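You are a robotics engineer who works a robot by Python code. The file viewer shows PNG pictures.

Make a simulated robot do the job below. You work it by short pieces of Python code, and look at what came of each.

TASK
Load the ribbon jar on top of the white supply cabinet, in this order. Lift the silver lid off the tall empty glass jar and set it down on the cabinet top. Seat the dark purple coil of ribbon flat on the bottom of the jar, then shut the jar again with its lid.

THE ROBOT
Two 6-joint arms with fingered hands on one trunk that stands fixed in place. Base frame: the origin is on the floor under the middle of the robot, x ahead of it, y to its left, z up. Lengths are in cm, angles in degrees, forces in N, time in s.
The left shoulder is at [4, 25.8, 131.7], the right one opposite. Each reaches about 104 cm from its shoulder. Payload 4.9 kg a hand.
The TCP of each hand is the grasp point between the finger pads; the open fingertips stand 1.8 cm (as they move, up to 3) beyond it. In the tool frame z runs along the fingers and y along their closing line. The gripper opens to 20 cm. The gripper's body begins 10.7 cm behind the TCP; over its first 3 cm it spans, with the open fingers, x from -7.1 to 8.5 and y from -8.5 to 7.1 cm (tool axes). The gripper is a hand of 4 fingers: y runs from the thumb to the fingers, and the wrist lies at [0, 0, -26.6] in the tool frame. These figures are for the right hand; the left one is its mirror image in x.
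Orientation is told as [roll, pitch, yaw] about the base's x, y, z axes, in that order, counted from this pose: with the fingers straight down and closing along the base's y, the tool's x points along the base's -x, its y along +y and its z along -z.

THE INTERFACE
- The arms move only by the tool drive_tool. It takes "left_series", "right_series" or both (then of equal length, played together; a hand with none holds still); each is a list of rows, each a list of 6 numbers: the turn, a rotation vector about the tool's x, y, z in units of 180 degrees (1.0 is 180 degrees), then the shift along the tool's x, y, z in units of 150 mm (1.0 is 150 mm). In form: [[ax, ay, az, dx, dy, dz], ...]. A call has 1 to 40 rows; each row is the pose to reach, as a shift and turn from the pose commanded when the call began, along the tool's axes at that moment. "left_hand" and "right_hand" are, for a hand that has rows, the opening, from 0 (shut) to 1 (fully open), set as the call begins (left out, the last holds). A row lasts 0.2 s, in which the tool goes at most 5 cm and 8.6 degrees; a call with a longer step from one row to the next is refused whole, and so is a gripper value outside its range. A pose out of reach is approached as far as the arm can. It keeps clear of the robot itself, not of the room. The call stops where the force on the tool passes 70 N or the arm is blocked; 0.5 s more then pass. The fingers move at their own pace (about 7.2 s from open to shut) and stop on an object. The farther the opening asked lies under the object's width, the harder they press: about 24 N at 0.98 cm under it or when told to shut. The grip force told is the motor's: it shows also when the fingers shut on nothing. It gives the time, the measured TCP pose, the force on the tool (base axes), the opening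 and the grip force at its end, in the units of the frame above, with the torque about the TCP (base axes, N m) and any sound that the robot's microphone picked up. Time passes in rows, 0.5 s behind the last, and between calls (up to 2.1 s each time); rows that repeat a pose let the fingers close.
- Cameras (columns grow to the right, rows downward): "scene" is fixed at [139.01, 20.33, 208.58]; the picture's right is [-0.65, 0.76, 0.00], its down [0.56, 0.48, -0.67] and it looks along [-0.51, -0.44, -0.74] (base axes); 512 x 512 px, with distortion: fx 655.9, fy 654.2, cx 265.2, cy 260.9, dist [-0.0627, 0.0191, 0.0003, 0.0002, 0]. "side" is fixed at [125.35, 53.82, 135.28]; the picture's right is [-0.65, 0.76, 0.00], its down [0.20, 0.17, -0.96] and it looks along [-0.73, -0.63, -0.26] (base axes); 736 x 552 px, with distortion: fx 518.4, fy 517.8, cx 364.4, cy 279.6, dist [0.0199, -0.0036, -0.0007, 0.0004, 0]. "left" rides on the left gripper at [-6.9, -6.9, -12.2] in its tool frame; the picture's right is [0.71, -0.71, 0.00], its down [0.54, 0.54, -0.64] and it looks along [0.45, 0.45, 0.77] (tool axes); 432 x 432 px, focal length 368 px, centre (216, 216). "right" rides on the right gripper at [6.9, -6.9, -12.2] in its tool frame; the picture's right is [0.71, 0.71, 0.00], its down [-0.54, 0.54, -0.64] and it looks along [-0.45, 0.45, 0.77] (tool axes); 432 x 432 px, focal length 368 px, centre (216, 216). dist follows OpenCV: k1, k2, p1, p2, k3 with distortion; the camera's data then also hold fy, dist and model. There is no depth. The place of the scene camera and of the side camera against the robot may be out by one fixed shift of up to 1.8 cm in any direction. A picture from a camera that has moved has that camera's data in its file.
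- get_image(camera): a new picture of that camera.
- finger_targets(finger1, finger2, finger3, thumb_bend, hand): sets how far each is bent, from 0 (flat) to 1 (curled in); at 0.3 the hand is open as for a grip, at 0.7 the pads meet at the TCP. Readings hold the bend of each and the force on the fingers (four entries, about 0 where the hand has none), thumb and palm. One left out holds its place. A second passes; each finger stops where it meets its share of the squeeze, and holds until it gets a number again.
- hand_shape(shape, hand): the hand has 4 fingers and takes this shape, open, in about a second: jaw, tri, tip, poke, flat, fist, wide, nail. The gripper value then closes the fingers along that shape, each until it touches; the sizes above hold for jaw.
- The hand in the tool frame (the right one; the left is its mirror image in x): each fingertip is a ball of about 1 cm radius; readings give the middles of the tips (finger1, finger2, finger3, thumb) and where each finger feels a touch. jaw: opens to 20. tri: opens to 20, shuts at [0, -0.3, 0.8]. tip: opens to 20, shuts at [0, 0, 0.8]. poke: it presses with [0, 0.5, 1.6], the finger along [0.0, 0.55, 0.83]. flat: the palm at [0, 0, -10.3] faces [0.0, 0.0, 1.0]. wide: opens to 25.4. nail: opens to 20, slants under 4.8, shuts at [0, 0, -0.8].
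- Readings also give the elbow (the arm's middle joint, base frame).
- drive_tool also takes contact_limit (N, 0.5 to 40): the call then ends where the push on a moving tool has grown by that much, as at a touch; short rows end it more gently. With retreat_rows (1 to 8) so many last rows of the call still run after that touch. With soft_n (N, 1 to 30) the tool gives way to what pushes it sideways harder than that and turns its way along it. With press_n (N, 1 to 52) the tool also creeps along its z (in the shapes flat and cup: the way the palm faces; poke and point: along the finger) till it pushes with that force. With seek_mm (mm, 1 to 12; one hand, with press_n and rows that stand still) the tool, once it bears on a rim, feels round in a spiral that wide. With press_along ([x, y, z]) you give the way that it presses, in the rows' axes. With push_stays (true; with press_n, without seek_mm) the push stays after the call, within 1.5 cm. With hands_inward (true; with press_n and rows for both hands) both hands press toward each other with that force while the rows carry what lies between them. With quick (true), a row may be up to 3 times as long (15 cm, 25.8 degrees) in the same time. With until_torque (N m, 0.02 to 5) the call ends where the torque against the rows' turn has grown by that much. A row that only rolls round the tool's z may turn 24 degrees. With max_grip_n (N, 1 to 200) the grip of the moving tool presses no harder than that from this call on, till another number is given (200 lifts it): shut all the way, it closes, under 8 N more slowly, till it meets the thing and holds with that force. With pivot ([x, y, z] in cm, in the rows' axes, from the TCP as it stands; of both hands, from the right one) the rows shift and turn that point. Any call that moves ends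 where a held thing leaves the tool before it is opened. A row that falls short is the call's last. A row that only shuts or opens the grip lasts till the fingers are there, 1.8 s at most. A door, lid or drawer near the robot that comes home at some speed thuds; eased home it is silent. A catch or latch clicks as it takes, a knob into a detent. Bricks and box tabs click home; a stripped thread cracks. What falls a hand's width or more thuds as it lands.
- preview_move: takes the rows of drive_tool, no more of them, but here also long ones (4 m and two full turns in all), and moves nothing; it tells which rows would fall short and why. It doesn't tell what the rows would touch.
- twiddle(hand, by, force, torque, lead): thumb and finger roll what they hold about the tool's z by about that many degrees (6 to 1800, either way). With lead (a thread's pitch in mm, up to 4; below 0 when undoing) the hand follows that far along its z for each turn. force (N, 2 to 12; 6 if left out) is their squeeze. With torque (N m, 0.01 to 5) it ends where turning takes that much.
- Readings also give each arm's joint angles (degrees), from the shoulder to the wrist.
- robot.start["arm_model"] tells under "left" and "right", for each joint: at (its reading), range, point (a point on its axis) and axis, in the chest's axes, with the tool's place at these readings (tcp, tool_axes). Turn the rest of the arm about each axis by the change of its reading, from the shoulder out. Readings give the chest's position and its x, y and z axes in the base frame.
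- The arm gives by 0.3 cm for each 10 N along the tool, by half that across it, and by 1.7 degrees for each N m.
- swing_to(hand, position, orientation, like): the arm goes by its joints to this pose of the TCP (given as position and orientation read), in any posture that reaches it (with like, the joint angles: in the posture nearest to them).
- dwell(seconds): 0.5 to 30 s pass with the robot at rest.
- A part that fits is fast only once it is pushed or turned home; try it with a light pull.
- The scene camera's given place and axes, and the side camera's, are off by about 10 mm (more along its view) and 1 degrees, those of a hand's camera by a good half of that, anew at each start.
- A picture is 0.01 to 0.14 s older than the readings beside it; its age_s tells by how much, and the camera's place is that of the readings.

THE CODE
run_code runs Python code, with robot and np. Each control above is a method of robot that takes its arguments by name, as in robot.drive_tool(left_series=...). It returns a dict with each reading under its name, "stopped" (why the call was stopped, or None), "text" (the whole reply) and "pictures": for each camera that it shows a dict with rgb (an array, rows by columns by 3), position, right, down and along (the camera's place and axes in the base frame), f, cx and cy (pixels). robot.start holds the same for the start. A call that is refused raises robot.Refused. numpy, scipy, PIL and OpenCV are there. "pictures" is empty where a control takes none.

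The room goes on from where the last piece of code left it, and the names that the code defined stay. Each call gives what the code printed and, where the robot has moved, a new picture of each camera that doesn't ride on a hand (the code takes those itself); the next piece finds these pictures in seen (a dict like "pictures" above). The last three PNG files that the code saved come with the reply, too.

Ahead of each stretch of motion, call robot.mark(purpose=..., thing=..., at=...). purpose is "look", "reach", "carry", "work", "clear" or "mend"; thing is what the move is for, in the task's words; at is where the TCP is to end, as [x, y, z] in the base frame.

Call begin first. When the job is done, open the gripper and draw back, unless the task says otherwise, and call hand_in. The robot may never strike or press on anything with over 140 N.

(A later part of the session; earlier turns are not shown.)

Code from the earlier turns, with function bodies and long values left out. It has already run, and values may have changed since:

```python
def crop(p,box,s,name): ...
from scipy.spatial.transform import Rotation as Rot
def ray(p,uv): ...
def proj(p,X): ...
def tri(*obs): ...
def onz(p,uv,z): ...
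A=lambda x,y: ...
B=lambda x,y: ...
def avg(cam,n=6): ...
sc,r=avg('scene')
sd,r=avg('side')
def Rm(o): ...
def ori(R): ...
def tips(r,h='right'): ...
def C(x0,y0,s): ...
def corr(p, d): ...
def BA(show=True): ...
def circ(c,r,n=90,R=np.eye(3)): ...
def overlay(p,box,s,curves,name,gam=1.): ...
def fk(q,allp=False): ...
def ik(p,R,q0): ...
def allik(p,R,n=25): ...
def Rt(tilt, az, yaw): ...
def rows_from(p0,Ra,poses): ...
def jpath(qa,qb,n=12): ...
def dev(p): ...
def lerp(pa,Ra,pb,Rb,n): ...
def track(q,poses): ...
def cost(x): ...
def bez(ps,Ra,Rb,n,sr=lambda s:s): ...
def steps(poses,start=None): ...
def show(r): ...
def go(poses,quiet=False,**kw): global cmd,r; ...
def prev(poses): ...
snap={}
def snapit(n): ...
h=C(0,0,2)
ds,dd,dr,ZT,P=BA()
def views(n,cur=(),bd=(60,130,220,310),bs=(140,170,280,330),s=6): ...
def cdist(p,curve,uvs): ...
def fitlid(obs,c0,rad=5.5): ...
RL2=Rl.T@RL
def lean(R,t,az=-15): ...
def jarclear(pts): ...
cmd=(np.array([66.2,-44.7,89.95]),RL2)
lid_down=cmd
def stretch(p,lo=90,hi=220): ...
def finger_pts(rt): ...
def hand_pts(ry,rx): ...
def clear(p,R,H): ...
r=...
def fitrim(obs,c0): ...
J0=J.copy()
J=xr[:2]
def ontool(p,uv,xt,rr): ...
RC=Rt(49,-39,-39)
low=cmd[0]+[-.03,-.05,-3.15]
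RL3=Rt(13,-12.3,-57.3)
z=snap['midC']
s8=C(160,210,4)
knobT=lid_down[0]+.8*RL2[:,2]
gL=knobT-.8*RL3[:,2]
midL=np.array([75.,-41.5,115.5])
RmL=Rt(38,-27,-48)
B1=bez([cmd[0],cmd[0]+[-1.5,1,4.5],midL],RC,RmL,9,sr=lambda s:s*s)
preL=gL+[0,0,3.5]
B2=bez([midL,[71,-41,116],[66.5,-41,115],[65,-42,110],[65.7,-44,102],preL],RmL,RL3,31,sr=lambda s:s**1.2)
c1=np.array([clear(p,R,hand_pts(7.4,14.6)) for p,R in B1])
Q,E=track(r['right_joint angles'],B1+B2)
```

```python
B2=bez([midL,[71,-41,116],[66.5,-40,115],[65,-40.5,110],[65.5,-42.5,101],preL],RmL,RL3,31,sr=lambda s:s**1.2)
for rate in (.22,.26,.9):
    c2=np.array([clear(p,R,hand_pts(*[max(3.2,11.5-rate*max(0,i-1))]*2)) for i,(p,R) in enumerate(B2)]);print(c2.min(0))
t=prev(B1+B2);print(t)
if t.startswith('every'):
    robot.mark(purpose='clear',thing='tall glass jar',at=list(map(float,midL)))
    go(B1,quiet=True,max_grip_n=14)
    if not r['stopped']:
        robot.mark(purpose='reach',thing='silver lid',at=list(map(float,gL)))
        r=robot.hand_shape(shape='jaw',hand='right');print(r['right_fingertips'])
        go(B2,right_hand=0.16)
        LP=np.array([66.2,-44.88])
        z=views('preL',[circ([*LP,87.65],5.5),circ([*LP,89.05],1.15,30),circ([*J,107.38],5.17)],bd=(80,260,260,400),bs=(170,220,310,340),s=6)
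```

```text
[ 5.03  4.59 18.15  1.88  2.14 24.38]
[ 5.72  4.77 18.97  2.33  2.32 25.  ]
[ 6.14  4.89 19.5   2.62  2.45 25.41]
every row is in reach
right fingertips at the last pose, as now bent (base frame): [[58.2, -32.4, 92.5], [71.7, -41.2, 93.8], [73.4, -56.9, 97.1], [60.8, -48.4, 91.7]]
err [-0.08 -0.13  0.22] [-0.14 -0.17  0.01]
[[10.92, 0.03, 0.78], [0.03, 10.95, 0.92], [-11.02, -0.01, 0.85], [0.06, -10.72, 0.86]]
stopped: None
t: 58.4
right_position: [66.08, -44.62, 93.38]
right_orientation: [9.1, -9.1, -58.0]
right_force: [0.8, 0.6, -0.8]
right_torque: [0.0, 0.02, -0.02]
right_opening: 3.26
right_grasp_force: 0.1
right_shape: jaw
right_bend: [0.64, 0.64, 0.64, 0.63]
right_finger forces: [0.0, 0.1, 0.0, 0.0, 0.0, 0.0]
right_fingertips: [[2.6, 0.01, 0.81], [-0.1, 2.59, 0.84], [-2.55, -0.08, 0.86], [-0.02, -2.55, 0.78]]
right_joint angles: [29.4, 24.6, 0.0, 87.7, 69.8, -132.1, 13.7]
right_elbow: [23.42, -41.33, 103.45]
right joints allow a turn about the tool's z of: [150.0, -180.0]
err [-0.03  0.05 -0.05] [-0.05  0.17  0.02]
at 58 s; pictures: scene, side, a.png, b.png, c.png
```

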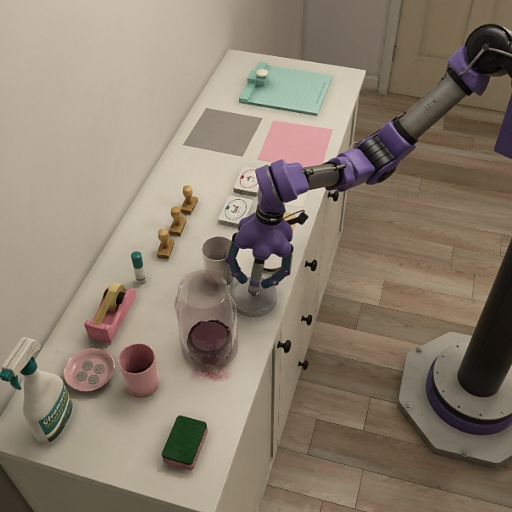

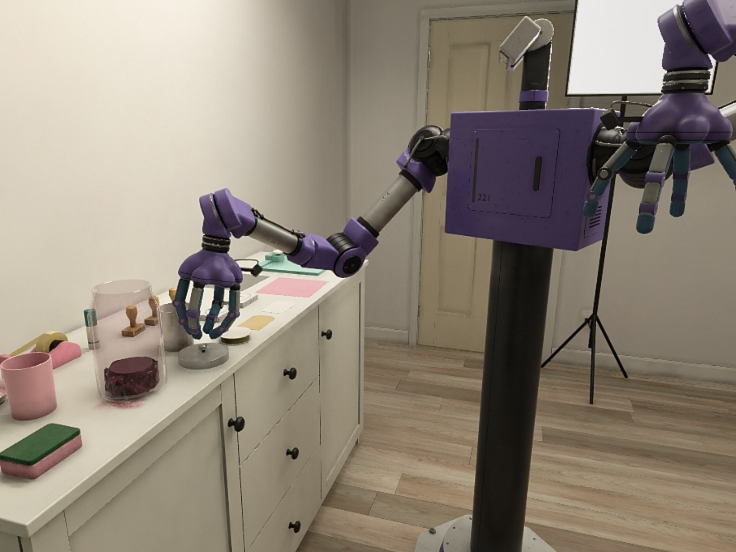

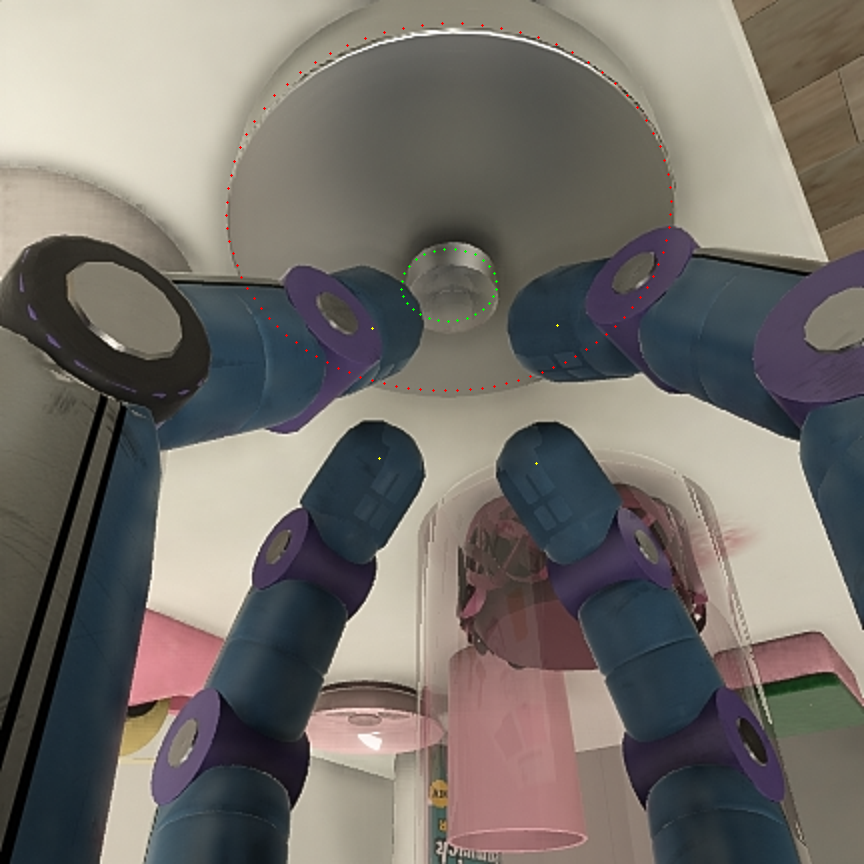

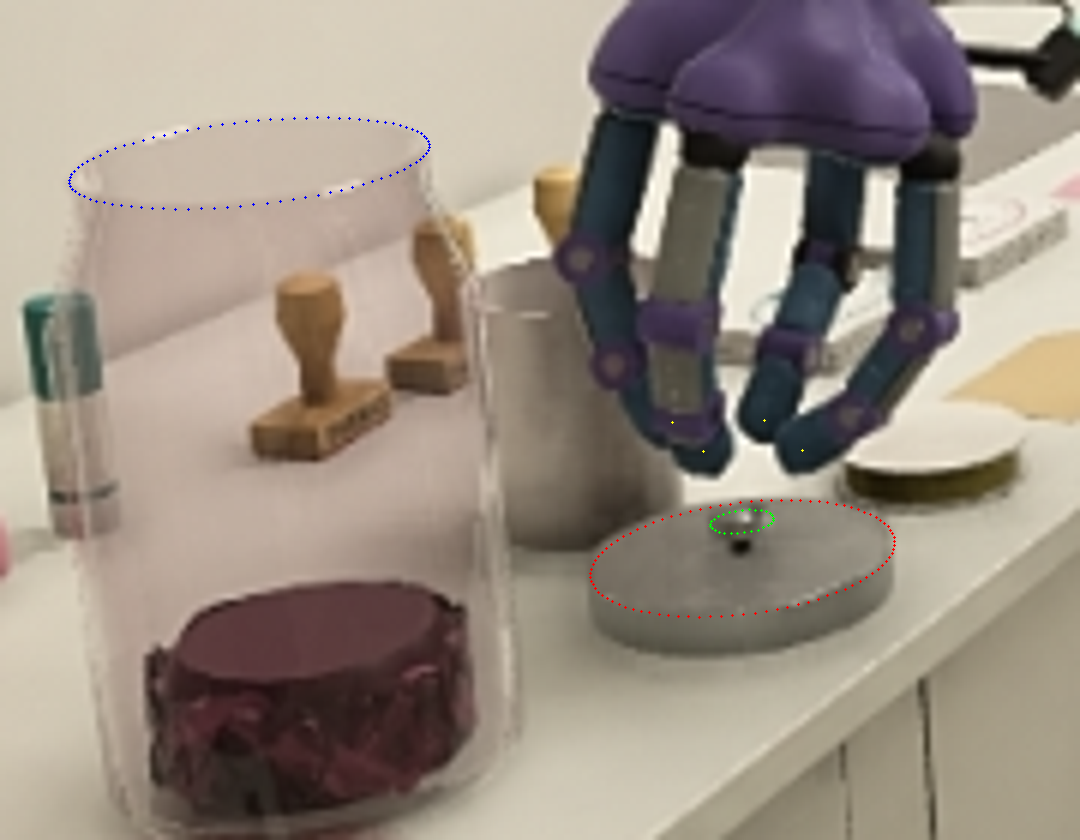

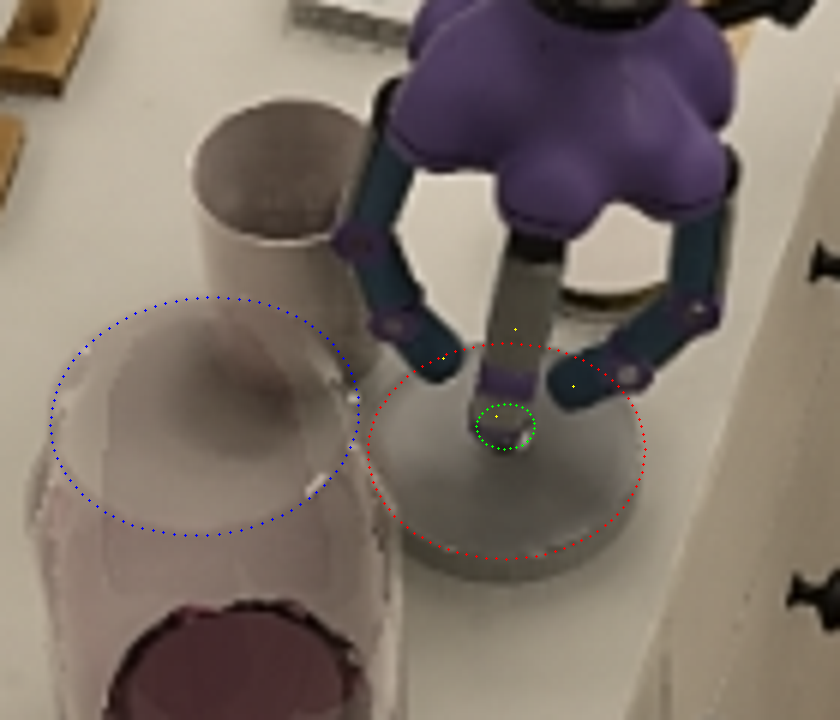

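```python
gL=np.array([66.29,-44.78,89.22])-.8*RL3[:,2]
go(lerp(*cmd,gL,RL3,6),contact_limit=4,quiet=True);print(r['stopped'],r['right_finger forces'],r['right_force'])
if not r['stopped']:
    go([cmd]*3,right_hand=0.0,max_grip_n=14)
z=views('gL',[circ([*LP,87.65],5.5)],bd=(130,280,260,400),bs=(190,220,310,340),s=7)
```

```text
err [-0.09 -0.08  0.2 ] [-0.13  0.12  0.02]
None [0.0, 0.1, 0.0, 0.1, 0.1, 0.1] [-0.3, 0.2, 0.0]
stopped: None
t: 61.7
right_position: [66.0, -44.83, 90.2]
right_orientation: [9.3, -9.3, -58.2]
right_force: [-0.2, 0.8, -0.4]
right_mean force: [0.07, -0.07, 0.39]
right_torque: [-0.04, -0.01, 0.0]
right_opening: 1.87
right_grasp_force: 9.8
right_shape: jaw
right_bend: [0.67, 0.67, 0.67, 0.66]
right_finger forces: [7.6, 8.2, 9.5, 0.0, 8.1, 0.0]
right_fingertips: [[1.88, 0.03, 0.64], [-0.03, 1.74, 0.8], [-1.69, 0.09, 0.77], [0.02, -1.9, 0.78]]
right_touch: [[1.28, -0.02, 0.95], [0.05, 1.01, 1.02], [-1.0, -0.09, 0.92], [0.06, -1.13, 0.84]]
right_joint angles: [27.4, 24.0, 0.0, 85.8, 64.9, -125.6, 9.0]
right_elbow: [22.81, -40.96, 102.89]
right joints allow a turn about the tool's z of: [160.0, -180.0]
err [-0.11 -0.09  0.2 ] [-0.11 -0.1  -0.15]
at 62 s; pictures: scene, side, a.png, b.png, c.png
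```

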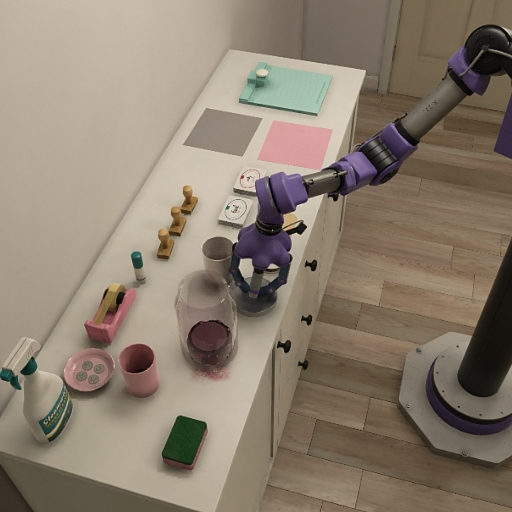

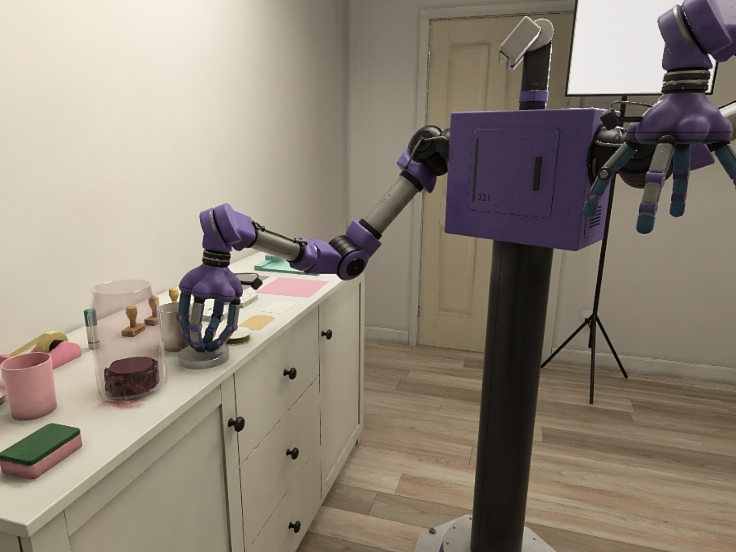

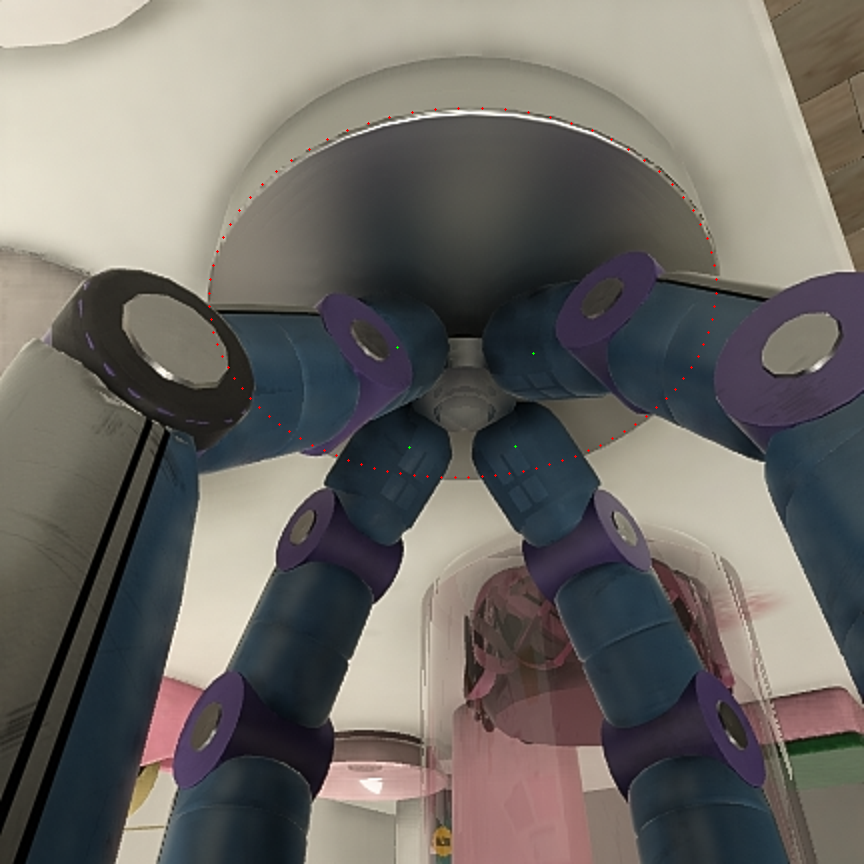

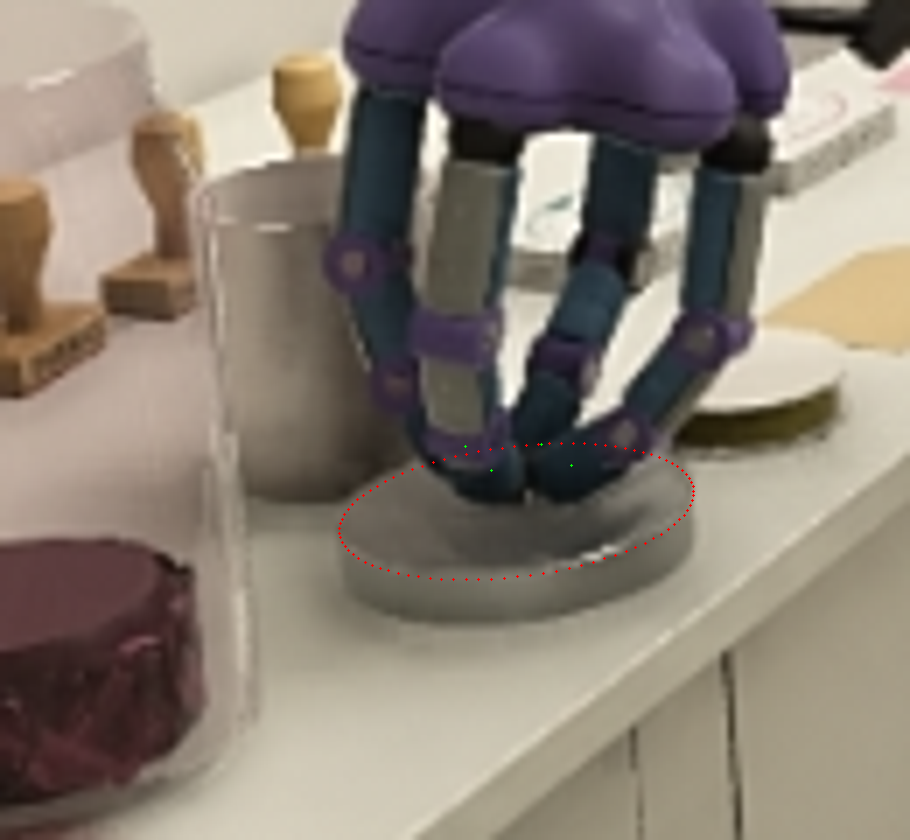

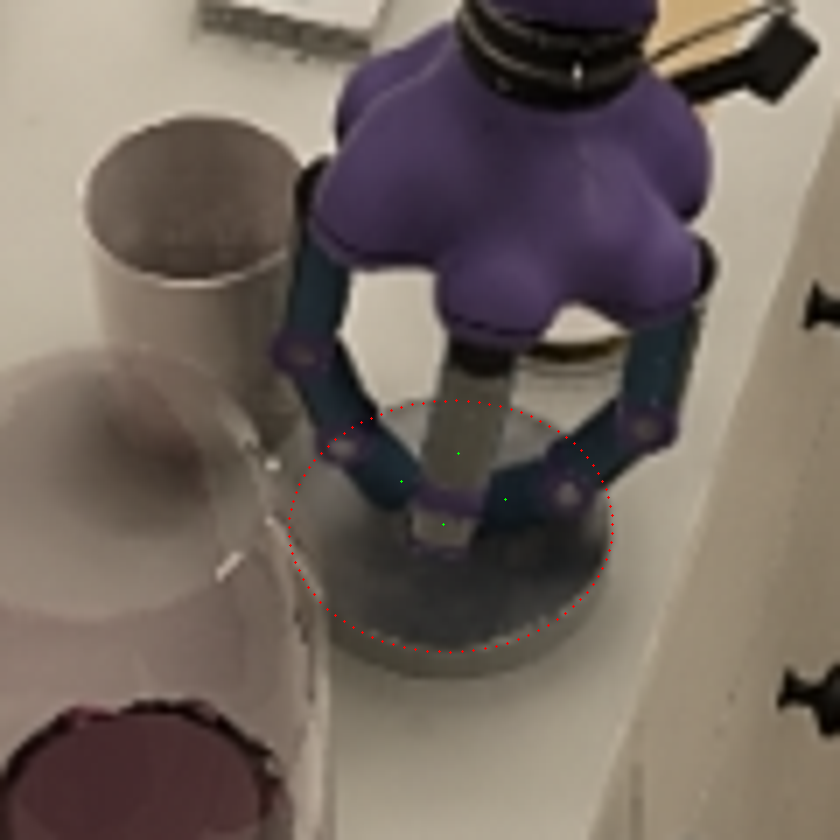

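```python
robot.mark(purpose='carry',thing='silver lid',at=[float(J[0])-.2,float(J[1]),109.9])
go(bez([cmd[0],cmd[0]+[0,0,.5],cmd[0]+[0,0,3.]],RL3,RL3,5))
z=views('liftL',[circ([*LP,90.65],5.5)],bd=(130,270,260,390),bs=(190,220,310,340),s=7)
```

```text
stopped: None
t: 63.2
right_position: [66.04, -44.79, 93.15]
right_orientation: [9.2, -9.2, -58.1]
right_force: [0.7, -0.7, -0.4]
right_torque: [0.01, 0.0, -0.02]
right_opening: 1.87
right_grasp_force: 13.6
right_shape: jaw
right_bend: [0.67, 0.67, 0.67, 0.66]
right_finger forces: [9.9, 9.9, 10.6, 0.0, 10.7, 0.0]
right_fingertips: [[1.88, 0.03, 0.64], [-0.03, 1.74, 0.8], [-1.69, 0.09, 0.77], [0.03, -1.85, 0.76]]
right_touch: [[1.23, 0.03, 0.88], [0.02, 0.95, 0.96], [-0.92, -0.17, 1.03], [-0.01, -1.04, 0.88]]
right_joint angles: [29.2, 24.7, 0.0, 87.5, 69.3, -131.3, 13.1]
right_elbow: [23.33, -41.41, 103.43]
right joints allow a turn about the tool's z of: [150.0, -180.0]
err [-0.07 -0.05  0.15] [-0.08  0.03 -0.07]
at 63 s; pictures: scene, side, a.png, b.png, c.png
```

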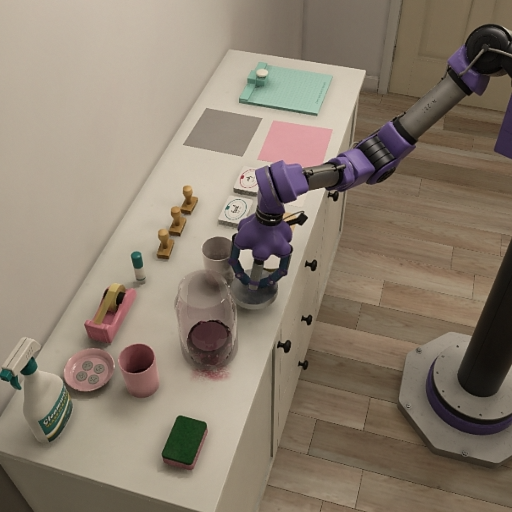

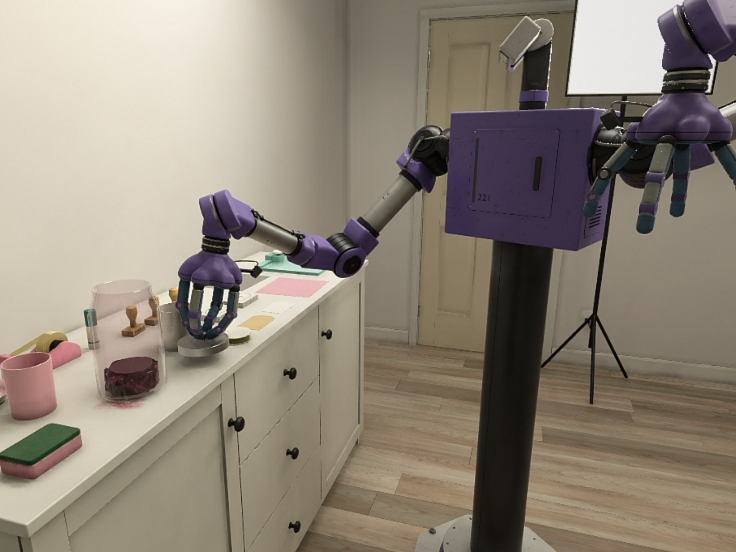

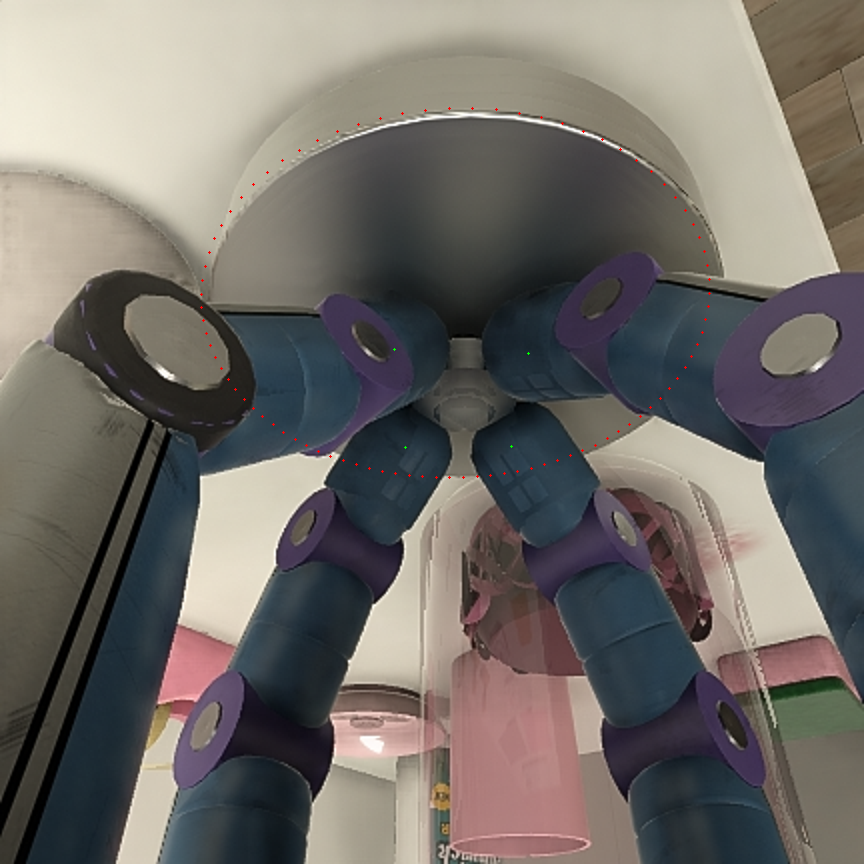

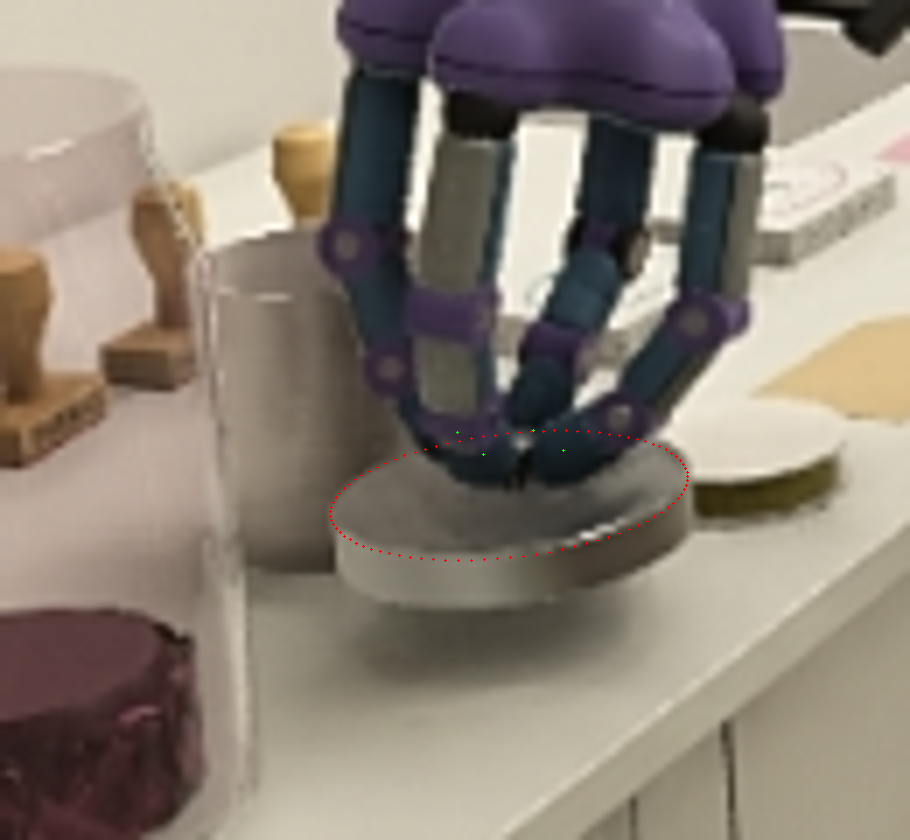

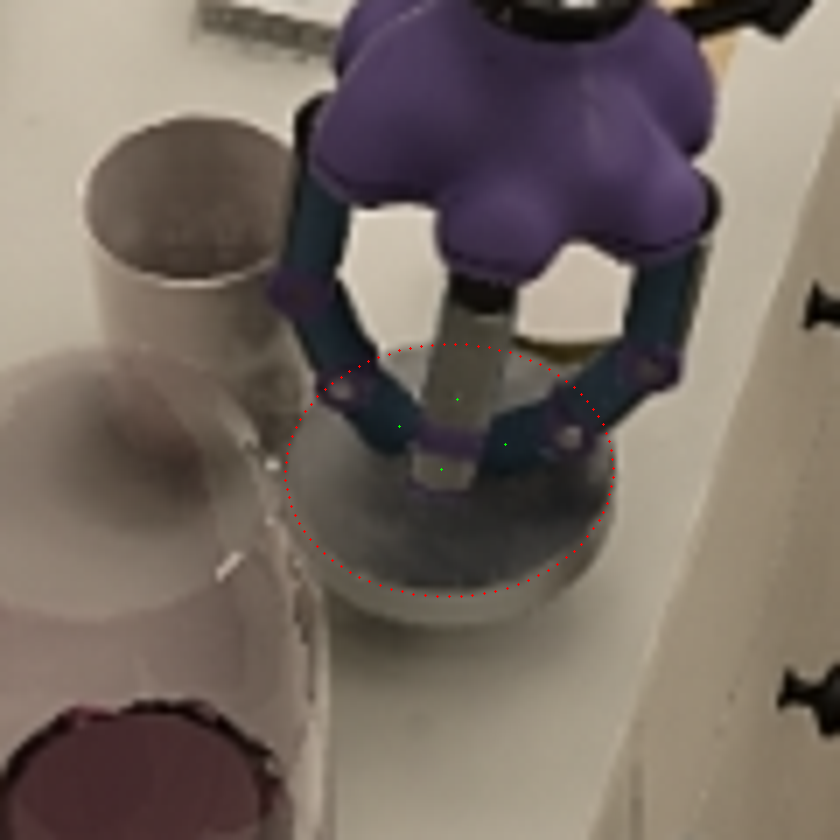

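```python
p_=cmd[0];hovL=np.array([J[0]-.09,J[1]+.08,112.35]);n=24
po=bez([p_,p_+[0,.3,5],[65.5,-44,108],[65.5,-44,115],[73,-43.6,115],hovL+[-1,0,1.3],hovL],RL3,RL3,n)
ss=np.linspace(0,1,n+1)[1:]
po=[(p,lean(R,11*np.sin(np.pi*(s-.08)/.92)**1.3 if .08<s<1 else 0)) for (p,R),s in zip(po,ss)]
lidT=(circ([*LP,89.0],5.5,60)-p_)@RL3
cl=np.array([jarclear(p+lidT@R.T) for p,R in po]);Q,E=track(r['right_joint angles'],po)
print(cl,Q[:,5],steps(po));t=prev(po);print(t)
if t.startswith('every') and cl[:-3].min()>1.4:
    go(po)
    z=views('hovL',[circ([*J,110.0],5.5),circ([*J,108.4],5.5),circ([*J,107.38],5.17)],bd=(75,245,175,315),bs=(160,240,250,325),s=11)
```

```text
[5.49 5.51 5.47 5.4  5.28 5.09 4.82 4.45 4.5  4.37 3.71 2.98 2.53 2.46
 2.63 2.72 2.69 2.57 2.37 2.12 1.85 1.56 1.28 0.98] [-133.72 -136.94 -139.18 -141.05 -142.72 -144.21 -145.54 -146.72 -147.74
 -148.59 -149.22 -149.55 -149.52 -149.05 -148.11 -146.67 -144.75 -142.37
 -139.58 -136.43 -132.97 -129.34 -125.79 -123.06] (np.float64(1.7923284298910593), np.float64(1.4289853769955927))
every row is in reach
right fingertips at the last pose, as now bent (base frame): [[82.5, -41.5, 111.4], [84.9, -42.2, 111.9], [84.4, -44.5, 111.9], [82.0, -44.1, 111.4]]
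stopped: None
t: 68.5
right_position: [83.25, -43.14, 112.39]
right_orientation: [9.2, -9.1, -58.0]
right_force: [-0.1, -0.2, -0.8]
right_torque: [-0.02, -0.01, 0.0]
right_opening: 1.92
right_grasp_force: 13.9
right_shape: jaw
right_bend: [0.67, 0.67, 0.67, 0.66]
right_finger forces: [11.2, 10.2, 11.9, 0.1, 12.0, 0.1]
right_fingertips: [[1.88, 0.03, 0.64], [-0.03, 1.74, 0.8], [-1.69, 0.09, 0.77], [-0.03, -1.78, 0.68]]
right_touch: [[1.23, 0.05, 0.81], [0.09, 0.97, 0.98], [-1.04, -0.13, 0.97], [0.04, -1.15, 0.82]]
right_joint angles: [76.4, 13.0, 0.0, 35.4, 45.8, -123.0, -1.6]
right_elbow: [40.09, -34.3, 126.59]
right joints allow a turn about the tool's z of: [170.0, -170.0]
err [-0.05 -0.16  0.04] [0.01 0.09 0.03]
at 68 s; pictures: scene, side, a.png, b.png, c.png
```

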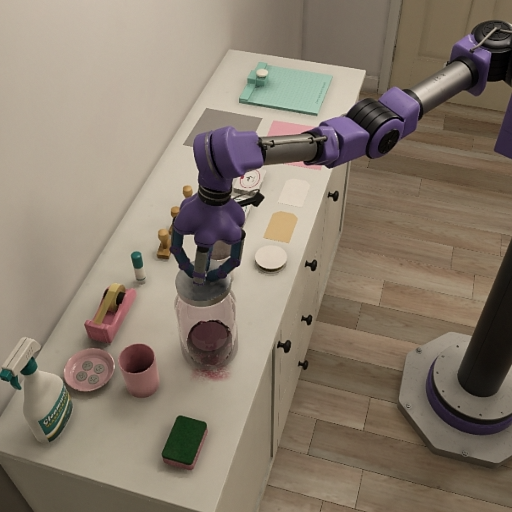

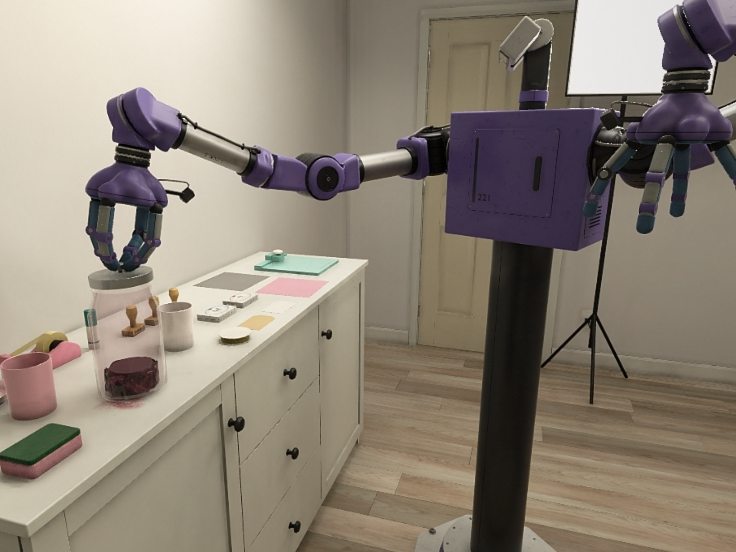

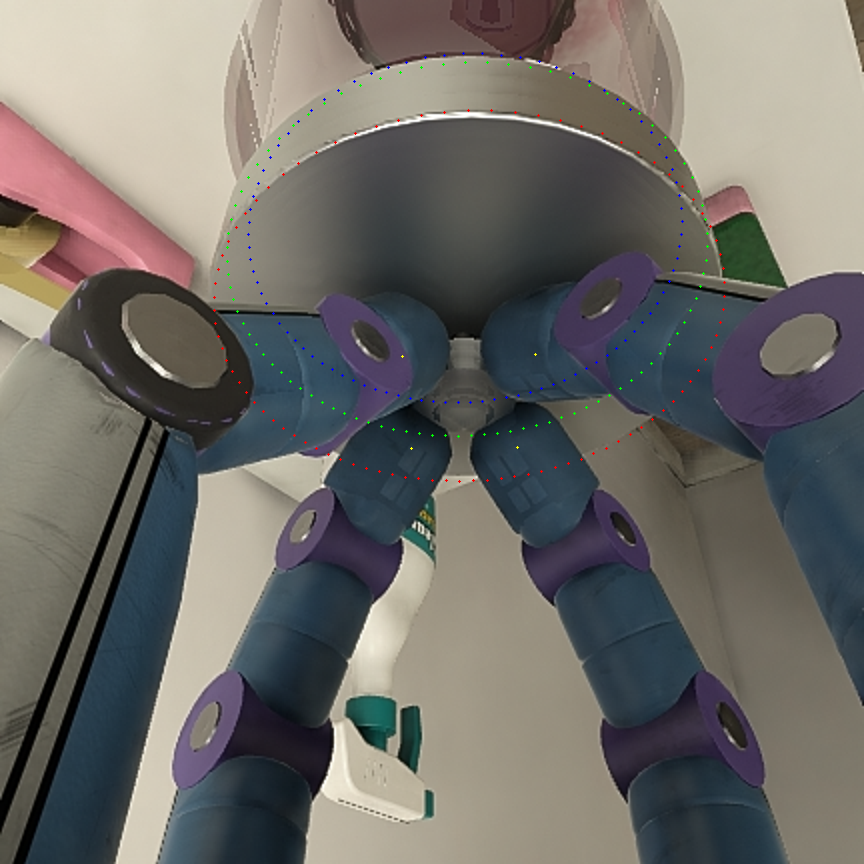

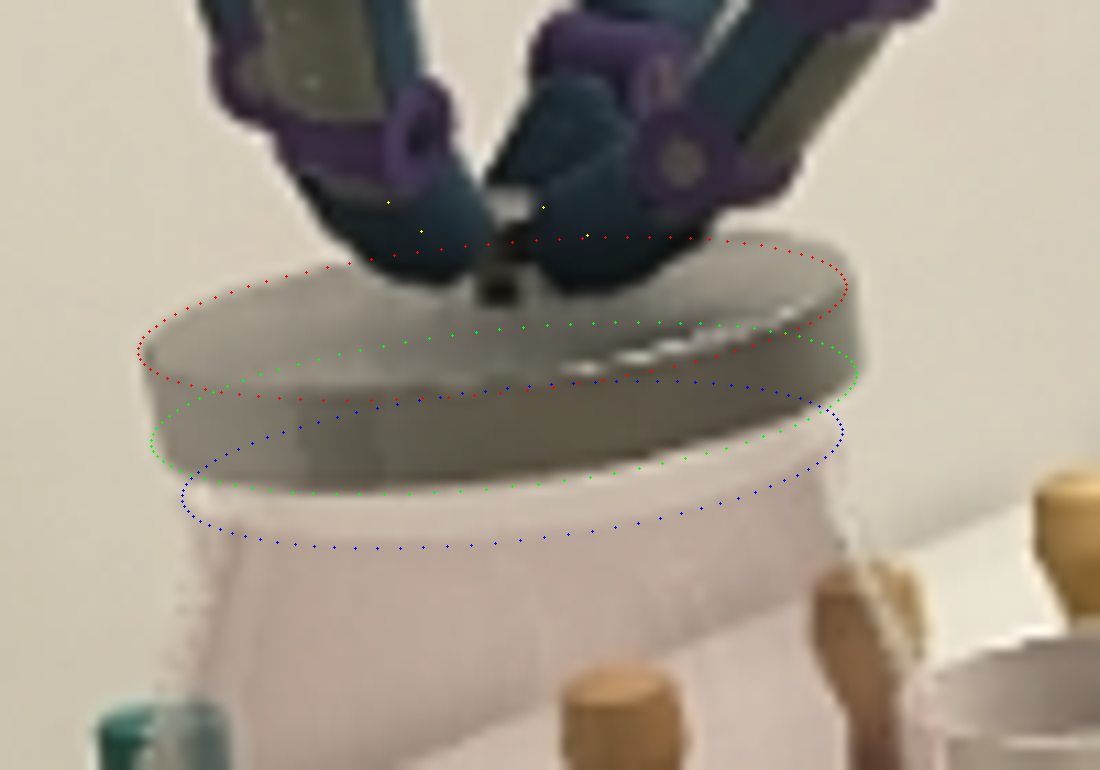

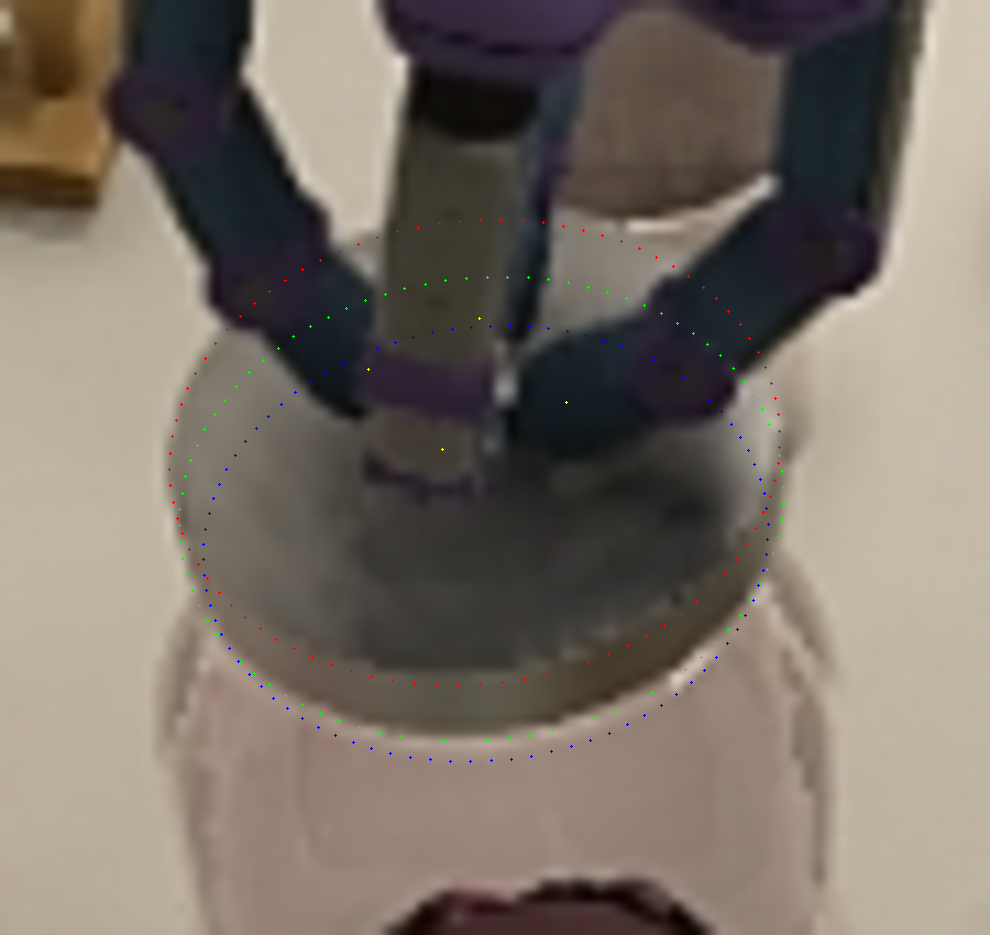

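```python
z=snap['hovL'];d9=C(75,245,11);s9=C(160,240,11)
SD=corr(z['d'],dd);SC=corr(z['s'],ds);HC=corr(z['h'],dr)
obs=[(SD,0,[d9(141,355),d9(200,304),d9(300,274),d9(760,231),d9(830,243),d9(856,278),d9(250,388),d9(420,386),d9(580,370),d9(690,347),d9(785,316)],1),
(SD,-1.7,[d9(200,482),d9(330,494),d9(480,487),d9(620,466),d9(760,426),d9(865,358)],1),
(SC,0,[s9(170,460),s9(195,360),s9(350,241),s9(440,672),s9(300,640),s9(600,640),s9(700,575)],.7),
(SC,-1.7,[s9(460,737),s9(300,700),s9(620,702),s9(785,490)],.7)]
xa=fitlid(obs,[*J,110],5.53)
xb=fitlid(obs+[(HC,0,[h(475,115),h(300,163),h(640,157),h(211,290),h(721,265),h(460,476),h(600,450),h(650,415)],.25)],[*J,110],5.53)
# the lid as it sat at the start, and the rim then
d0=C(70,265,7);s0=C(165,255,7)
x0=fitlid([(corr(sd,dd),0,[d0(168,163),d0(250,111),d0(480,85),d0(612,120),d0(300,195),d0(480,174)],1),(corr(sd,dd),-1.7,[d0(330,256),d0(500,232)],1),
(corr(sc,ds),0,[s0(96,215),s0(290,62),s0(477,200),s0(280,351)],.7),(corr(sc,ds),-1.7,[s0(285,390)],.7)],[*J0,107.5],5.53)
zr=snap['rel'];sa=C(170,255,12);da=C(85,265,12)
fitrim([(corr(zr['s'],ds),5.17,[sa(440,128),sa(260,175),sa(125,380),sa(745,360)],1),(corr(zr['s'],ds),4.95,[sa(430,592),sa(230,535),sa(600,540)],1),(corr(zr['d'],dd),5.17,[da(140,285),da(600,157),da(848,225)],1),(corr(zr['d'],dd),5.0,[da(380,335)],1)],[*J0,107.35])
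zd=snap['drop'];print(J)
fitrim([(corr(zd['h'],dr),5.15,[h(288,195),h(335,168),h(727,440),h(690,474),h(450,380),h(690,358)],.3)],[*J,107.38])
```

```text
fit [ 83.22 -43.21 110.1    1.32   1.31] rms 0.22676122860417922
fit [ 83.28 -43.14 110.13   1.23   1.59] rms 0.2983773994140506
fit [ 82.31 -43.57 107.54   0.23  -0.12] rms 0.17780802746138236
[ 82.31 -43.47 107.38] 0.2187241147745611
[ 83.39 -43.06]
[ 83.38 -43.02 107.34] 0.39760377080751286
at 68 s; pictures: none, as the robot has not moved
```

```python
c_now=np.array([83.25,-43.18,110.11]);Rf=Rot.from_rotvec([-1.1,-1.5,0],degrees=True).as_matrix()
RL4=Rf@RL3;off=Rf@(cmd[0]-c_now)
pA=np.array([83.38,-43.09,109.5])+off;pB=np.array([83.38,-43.09,107.3])+off
po=lerp(*cmd,pA,RL4,3)+lerp(pA,RL4,pB,RL4,10)
go(po,contact_limit=3)
print('lid top by tool',np.array(r['right_position'])-off)
z=views('seat',[circ([*J,107.54],5.53),circ([*J,105.85],5.53),circ([*J,103],6.28)],bd=(75,250,175,320),bs=(160,245,250,330),s=11)
```

```text
stopped: stopped in row 13 (right hand): the force on the tool changed by as much as was asked; the commanded pose now lies on the row's line, as far along as the tool got
t: 71.9
right_position: [83.29, -42.94, 109.82]
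right_orientation: [9.9, -10.9, -58.1]
right_force: [0.4, -0.2, 0.5]
right_torque: [-0.02, 0.01, -0.06]
right_opening: 1.92
right_grasp_force: 14.7
right_shape: jaw
right_bend: [0.67, 0.67, 0.67, 0.66]
right_finger forces: [11.2, 10.3, 12.6, 0.1, 12.4, 0.1]
right_fingertips: [[1.88, 0.03, 0.64], [-0.03, 1.74, 0.8], [-1.7, -0.08, 0.88], [-0.03, -1.78, 0.68]]
right_touch: [[1.2, 0.01, 0.87], [0.03, 1.04, 0.92], [-1.03, -0.07, 0.89], [-0.03, -1.13, 0.74]]
right_joint angles: [71.4, 12.8, 0.0, 41.0, 44.9, -121.4, -1.9]
right_elbow: [39.42, -34.2, 123.29]
right joints allow a turn about the tool's z of: [170.0, -170.0]
stopped in row 13 (right hand): the force on the tool changed by as much as was asked; the commanded pose now lies on the row's line, as far along as the tool got
err [-0.08 -0.09  0.28] [-0.06  0.05  0.05]
lid top by tool [ 83.3  -43.18 107.58]
at 72 s; pictures: scene, side, a.png, b.png, c.png
```

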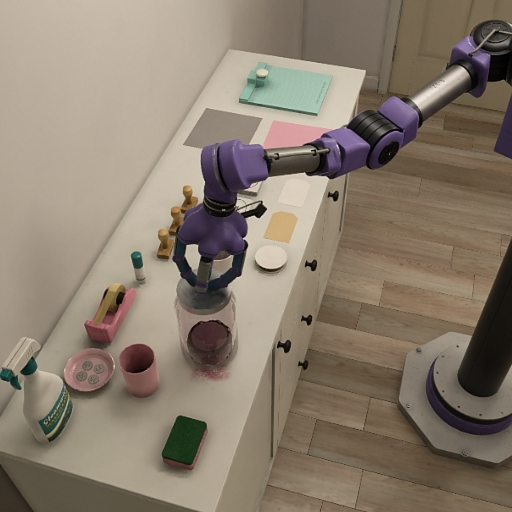

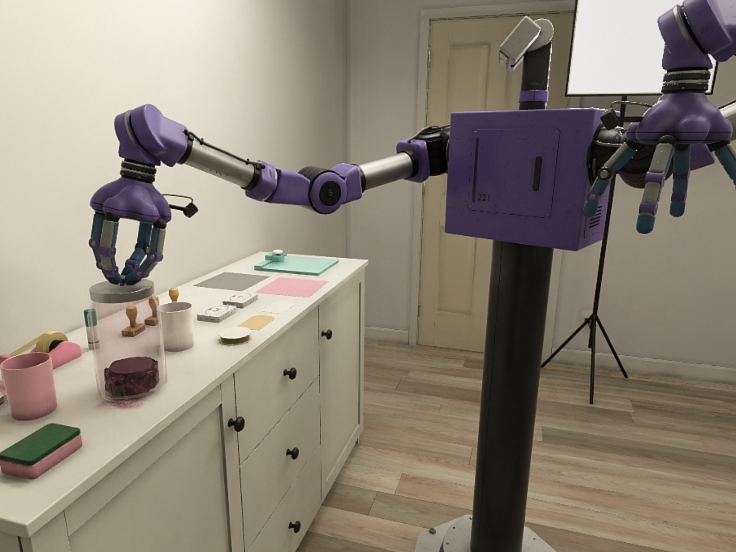

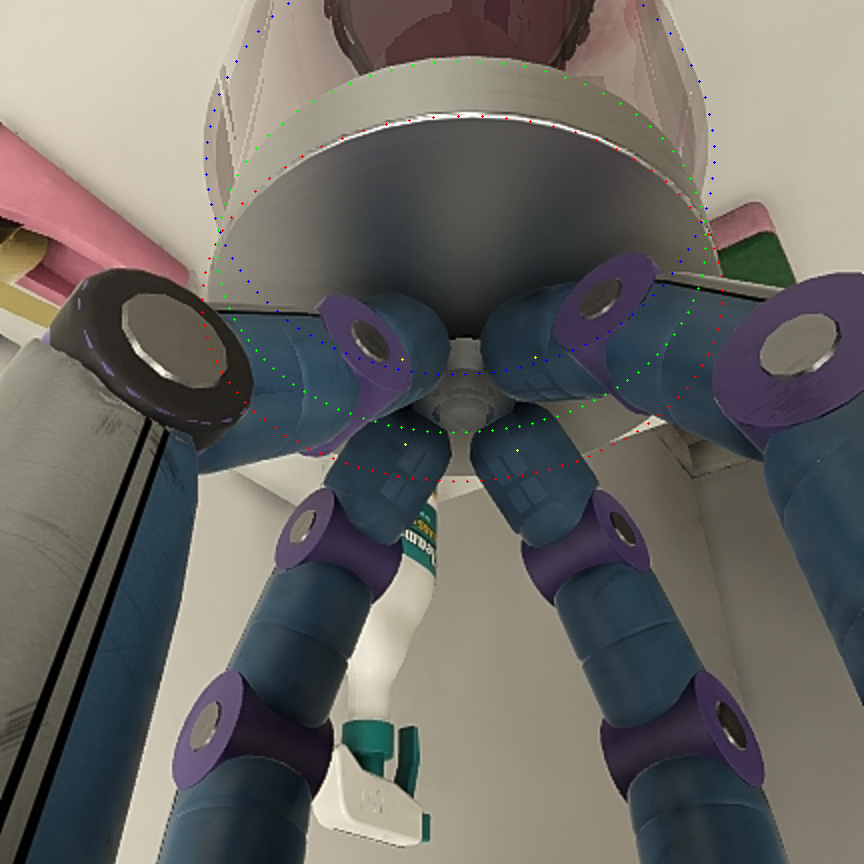

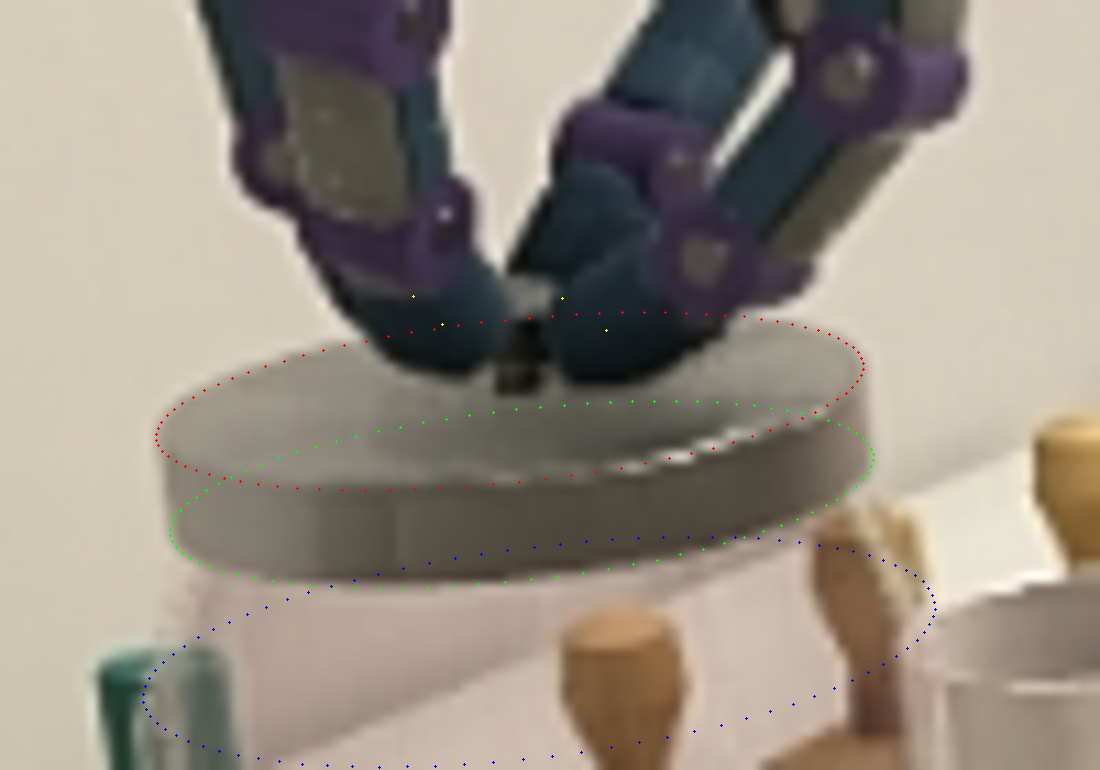

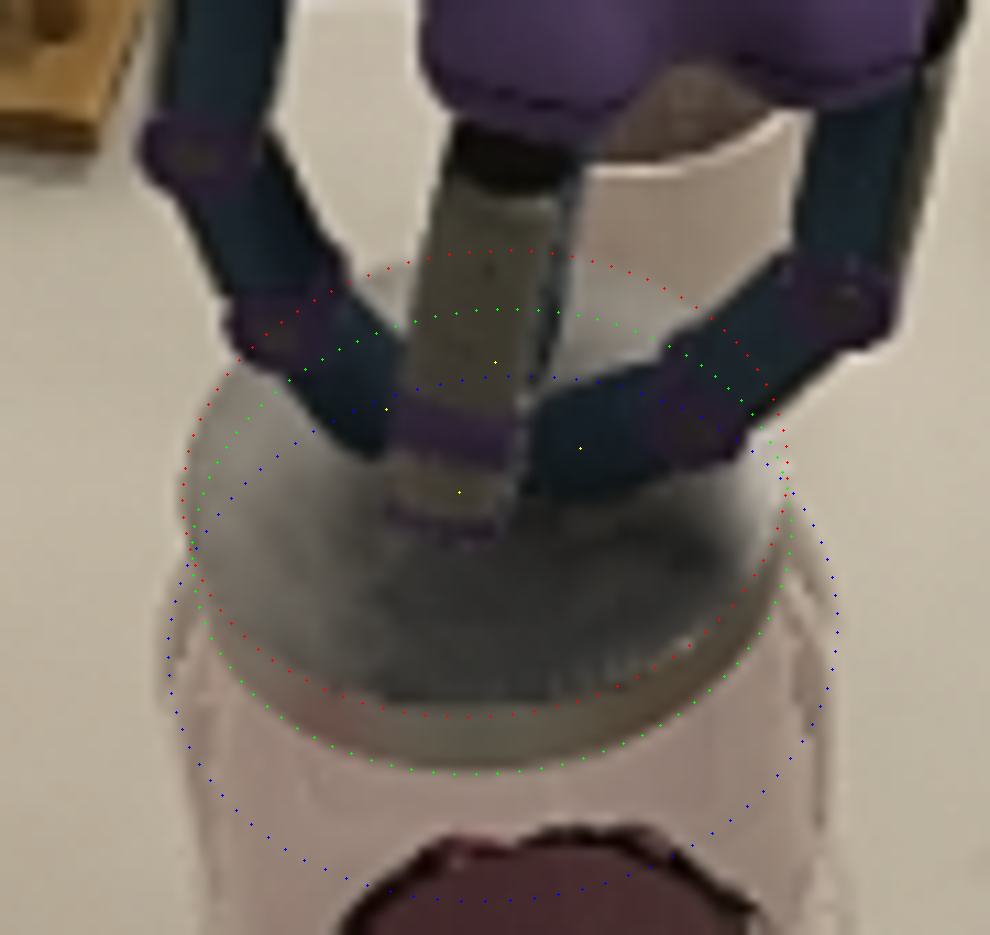

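```python
cmd=(pB+[0,0,.2],RL4)
end=np.array([73.,-41.,121.]);Re=Rt(32,-13,-58)
robot.mark(purpose='clear',thing='silver lid',at=list(map(float,end)))
p_=cmd[0]
po=[(p_,RL4),(p_,RL4),(p_+[0,0,.05],RL4)]+bez([p_+[0,0,.05],p_+[0,0,1.5],p_+[0,0,6],p_+[-3,.5,10],end],RL4,Re,14,sr=lambda s:s*s)
t=prev(po);print(t,track(r['right_joint angles'],po)[0][:,5])
if t.startswith('every'):
    go(po,right_hand=0.3)
    z=views('end',[circ([*J,107.54],5.53,45),circ([*J,105.85],5.53,45),circ([*J,91.2],3.9,45)],bd=(75,260,185,410),bs=(160,255,250,380),s=8)
```

```text
every row is in reach
right fingertips at the last pose, as now bent (base frame): [[72.6, -39.6, 119.7], [74.7, -40.2, 121.0], [74.1, -42.6, 120.9], [72.0, -42.1, 119.8]] [-121.26 -121.26 -121.31 -121.84 -122.64 -123.76 -125.22 -127.02 -129.12
 -131.5  -134.09 -136.86 -139.74 -142.69 -145.62 -148.41 -150.88]
stopped: None
t: 76.6
right_position: [72.88, -40.74, 121.19]
right_orientation: [23.9, -22.2, -62.6]
right_force: [0.3, 0.1, -1.3]
right_torque: [0.03, 0.05, 0.0]
right_opening: 6.05
right_grasp_force: 0.0
right_shape: jaw
right_bend: [0.58, 0.58, 0.58, 0.58]
right_finger forces: [0.0, 0.0, 0.0, 0.0, 0.0, 0.0]
right_fingertips: [[3.89, 0.03, 0.83], [-0.02, 3.88, 0.82], [-4.01, -0.01, 0.74], [0.05, -3.97, 0.79]]
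right_joint angles: [52.2, 18.3, 0.0, 93.7, 74.3, -151.5, 27.2]
right_elbow: [34.01, -37.77, 112.41]
right joints allow a turn about the tool's z of: [140.0, -200.0]
err [-0.12  0.26  0.19] [-0.15 -0.14  0.12]
at 77 s; pictures: scene, side, a.png, b.png, c.png
```

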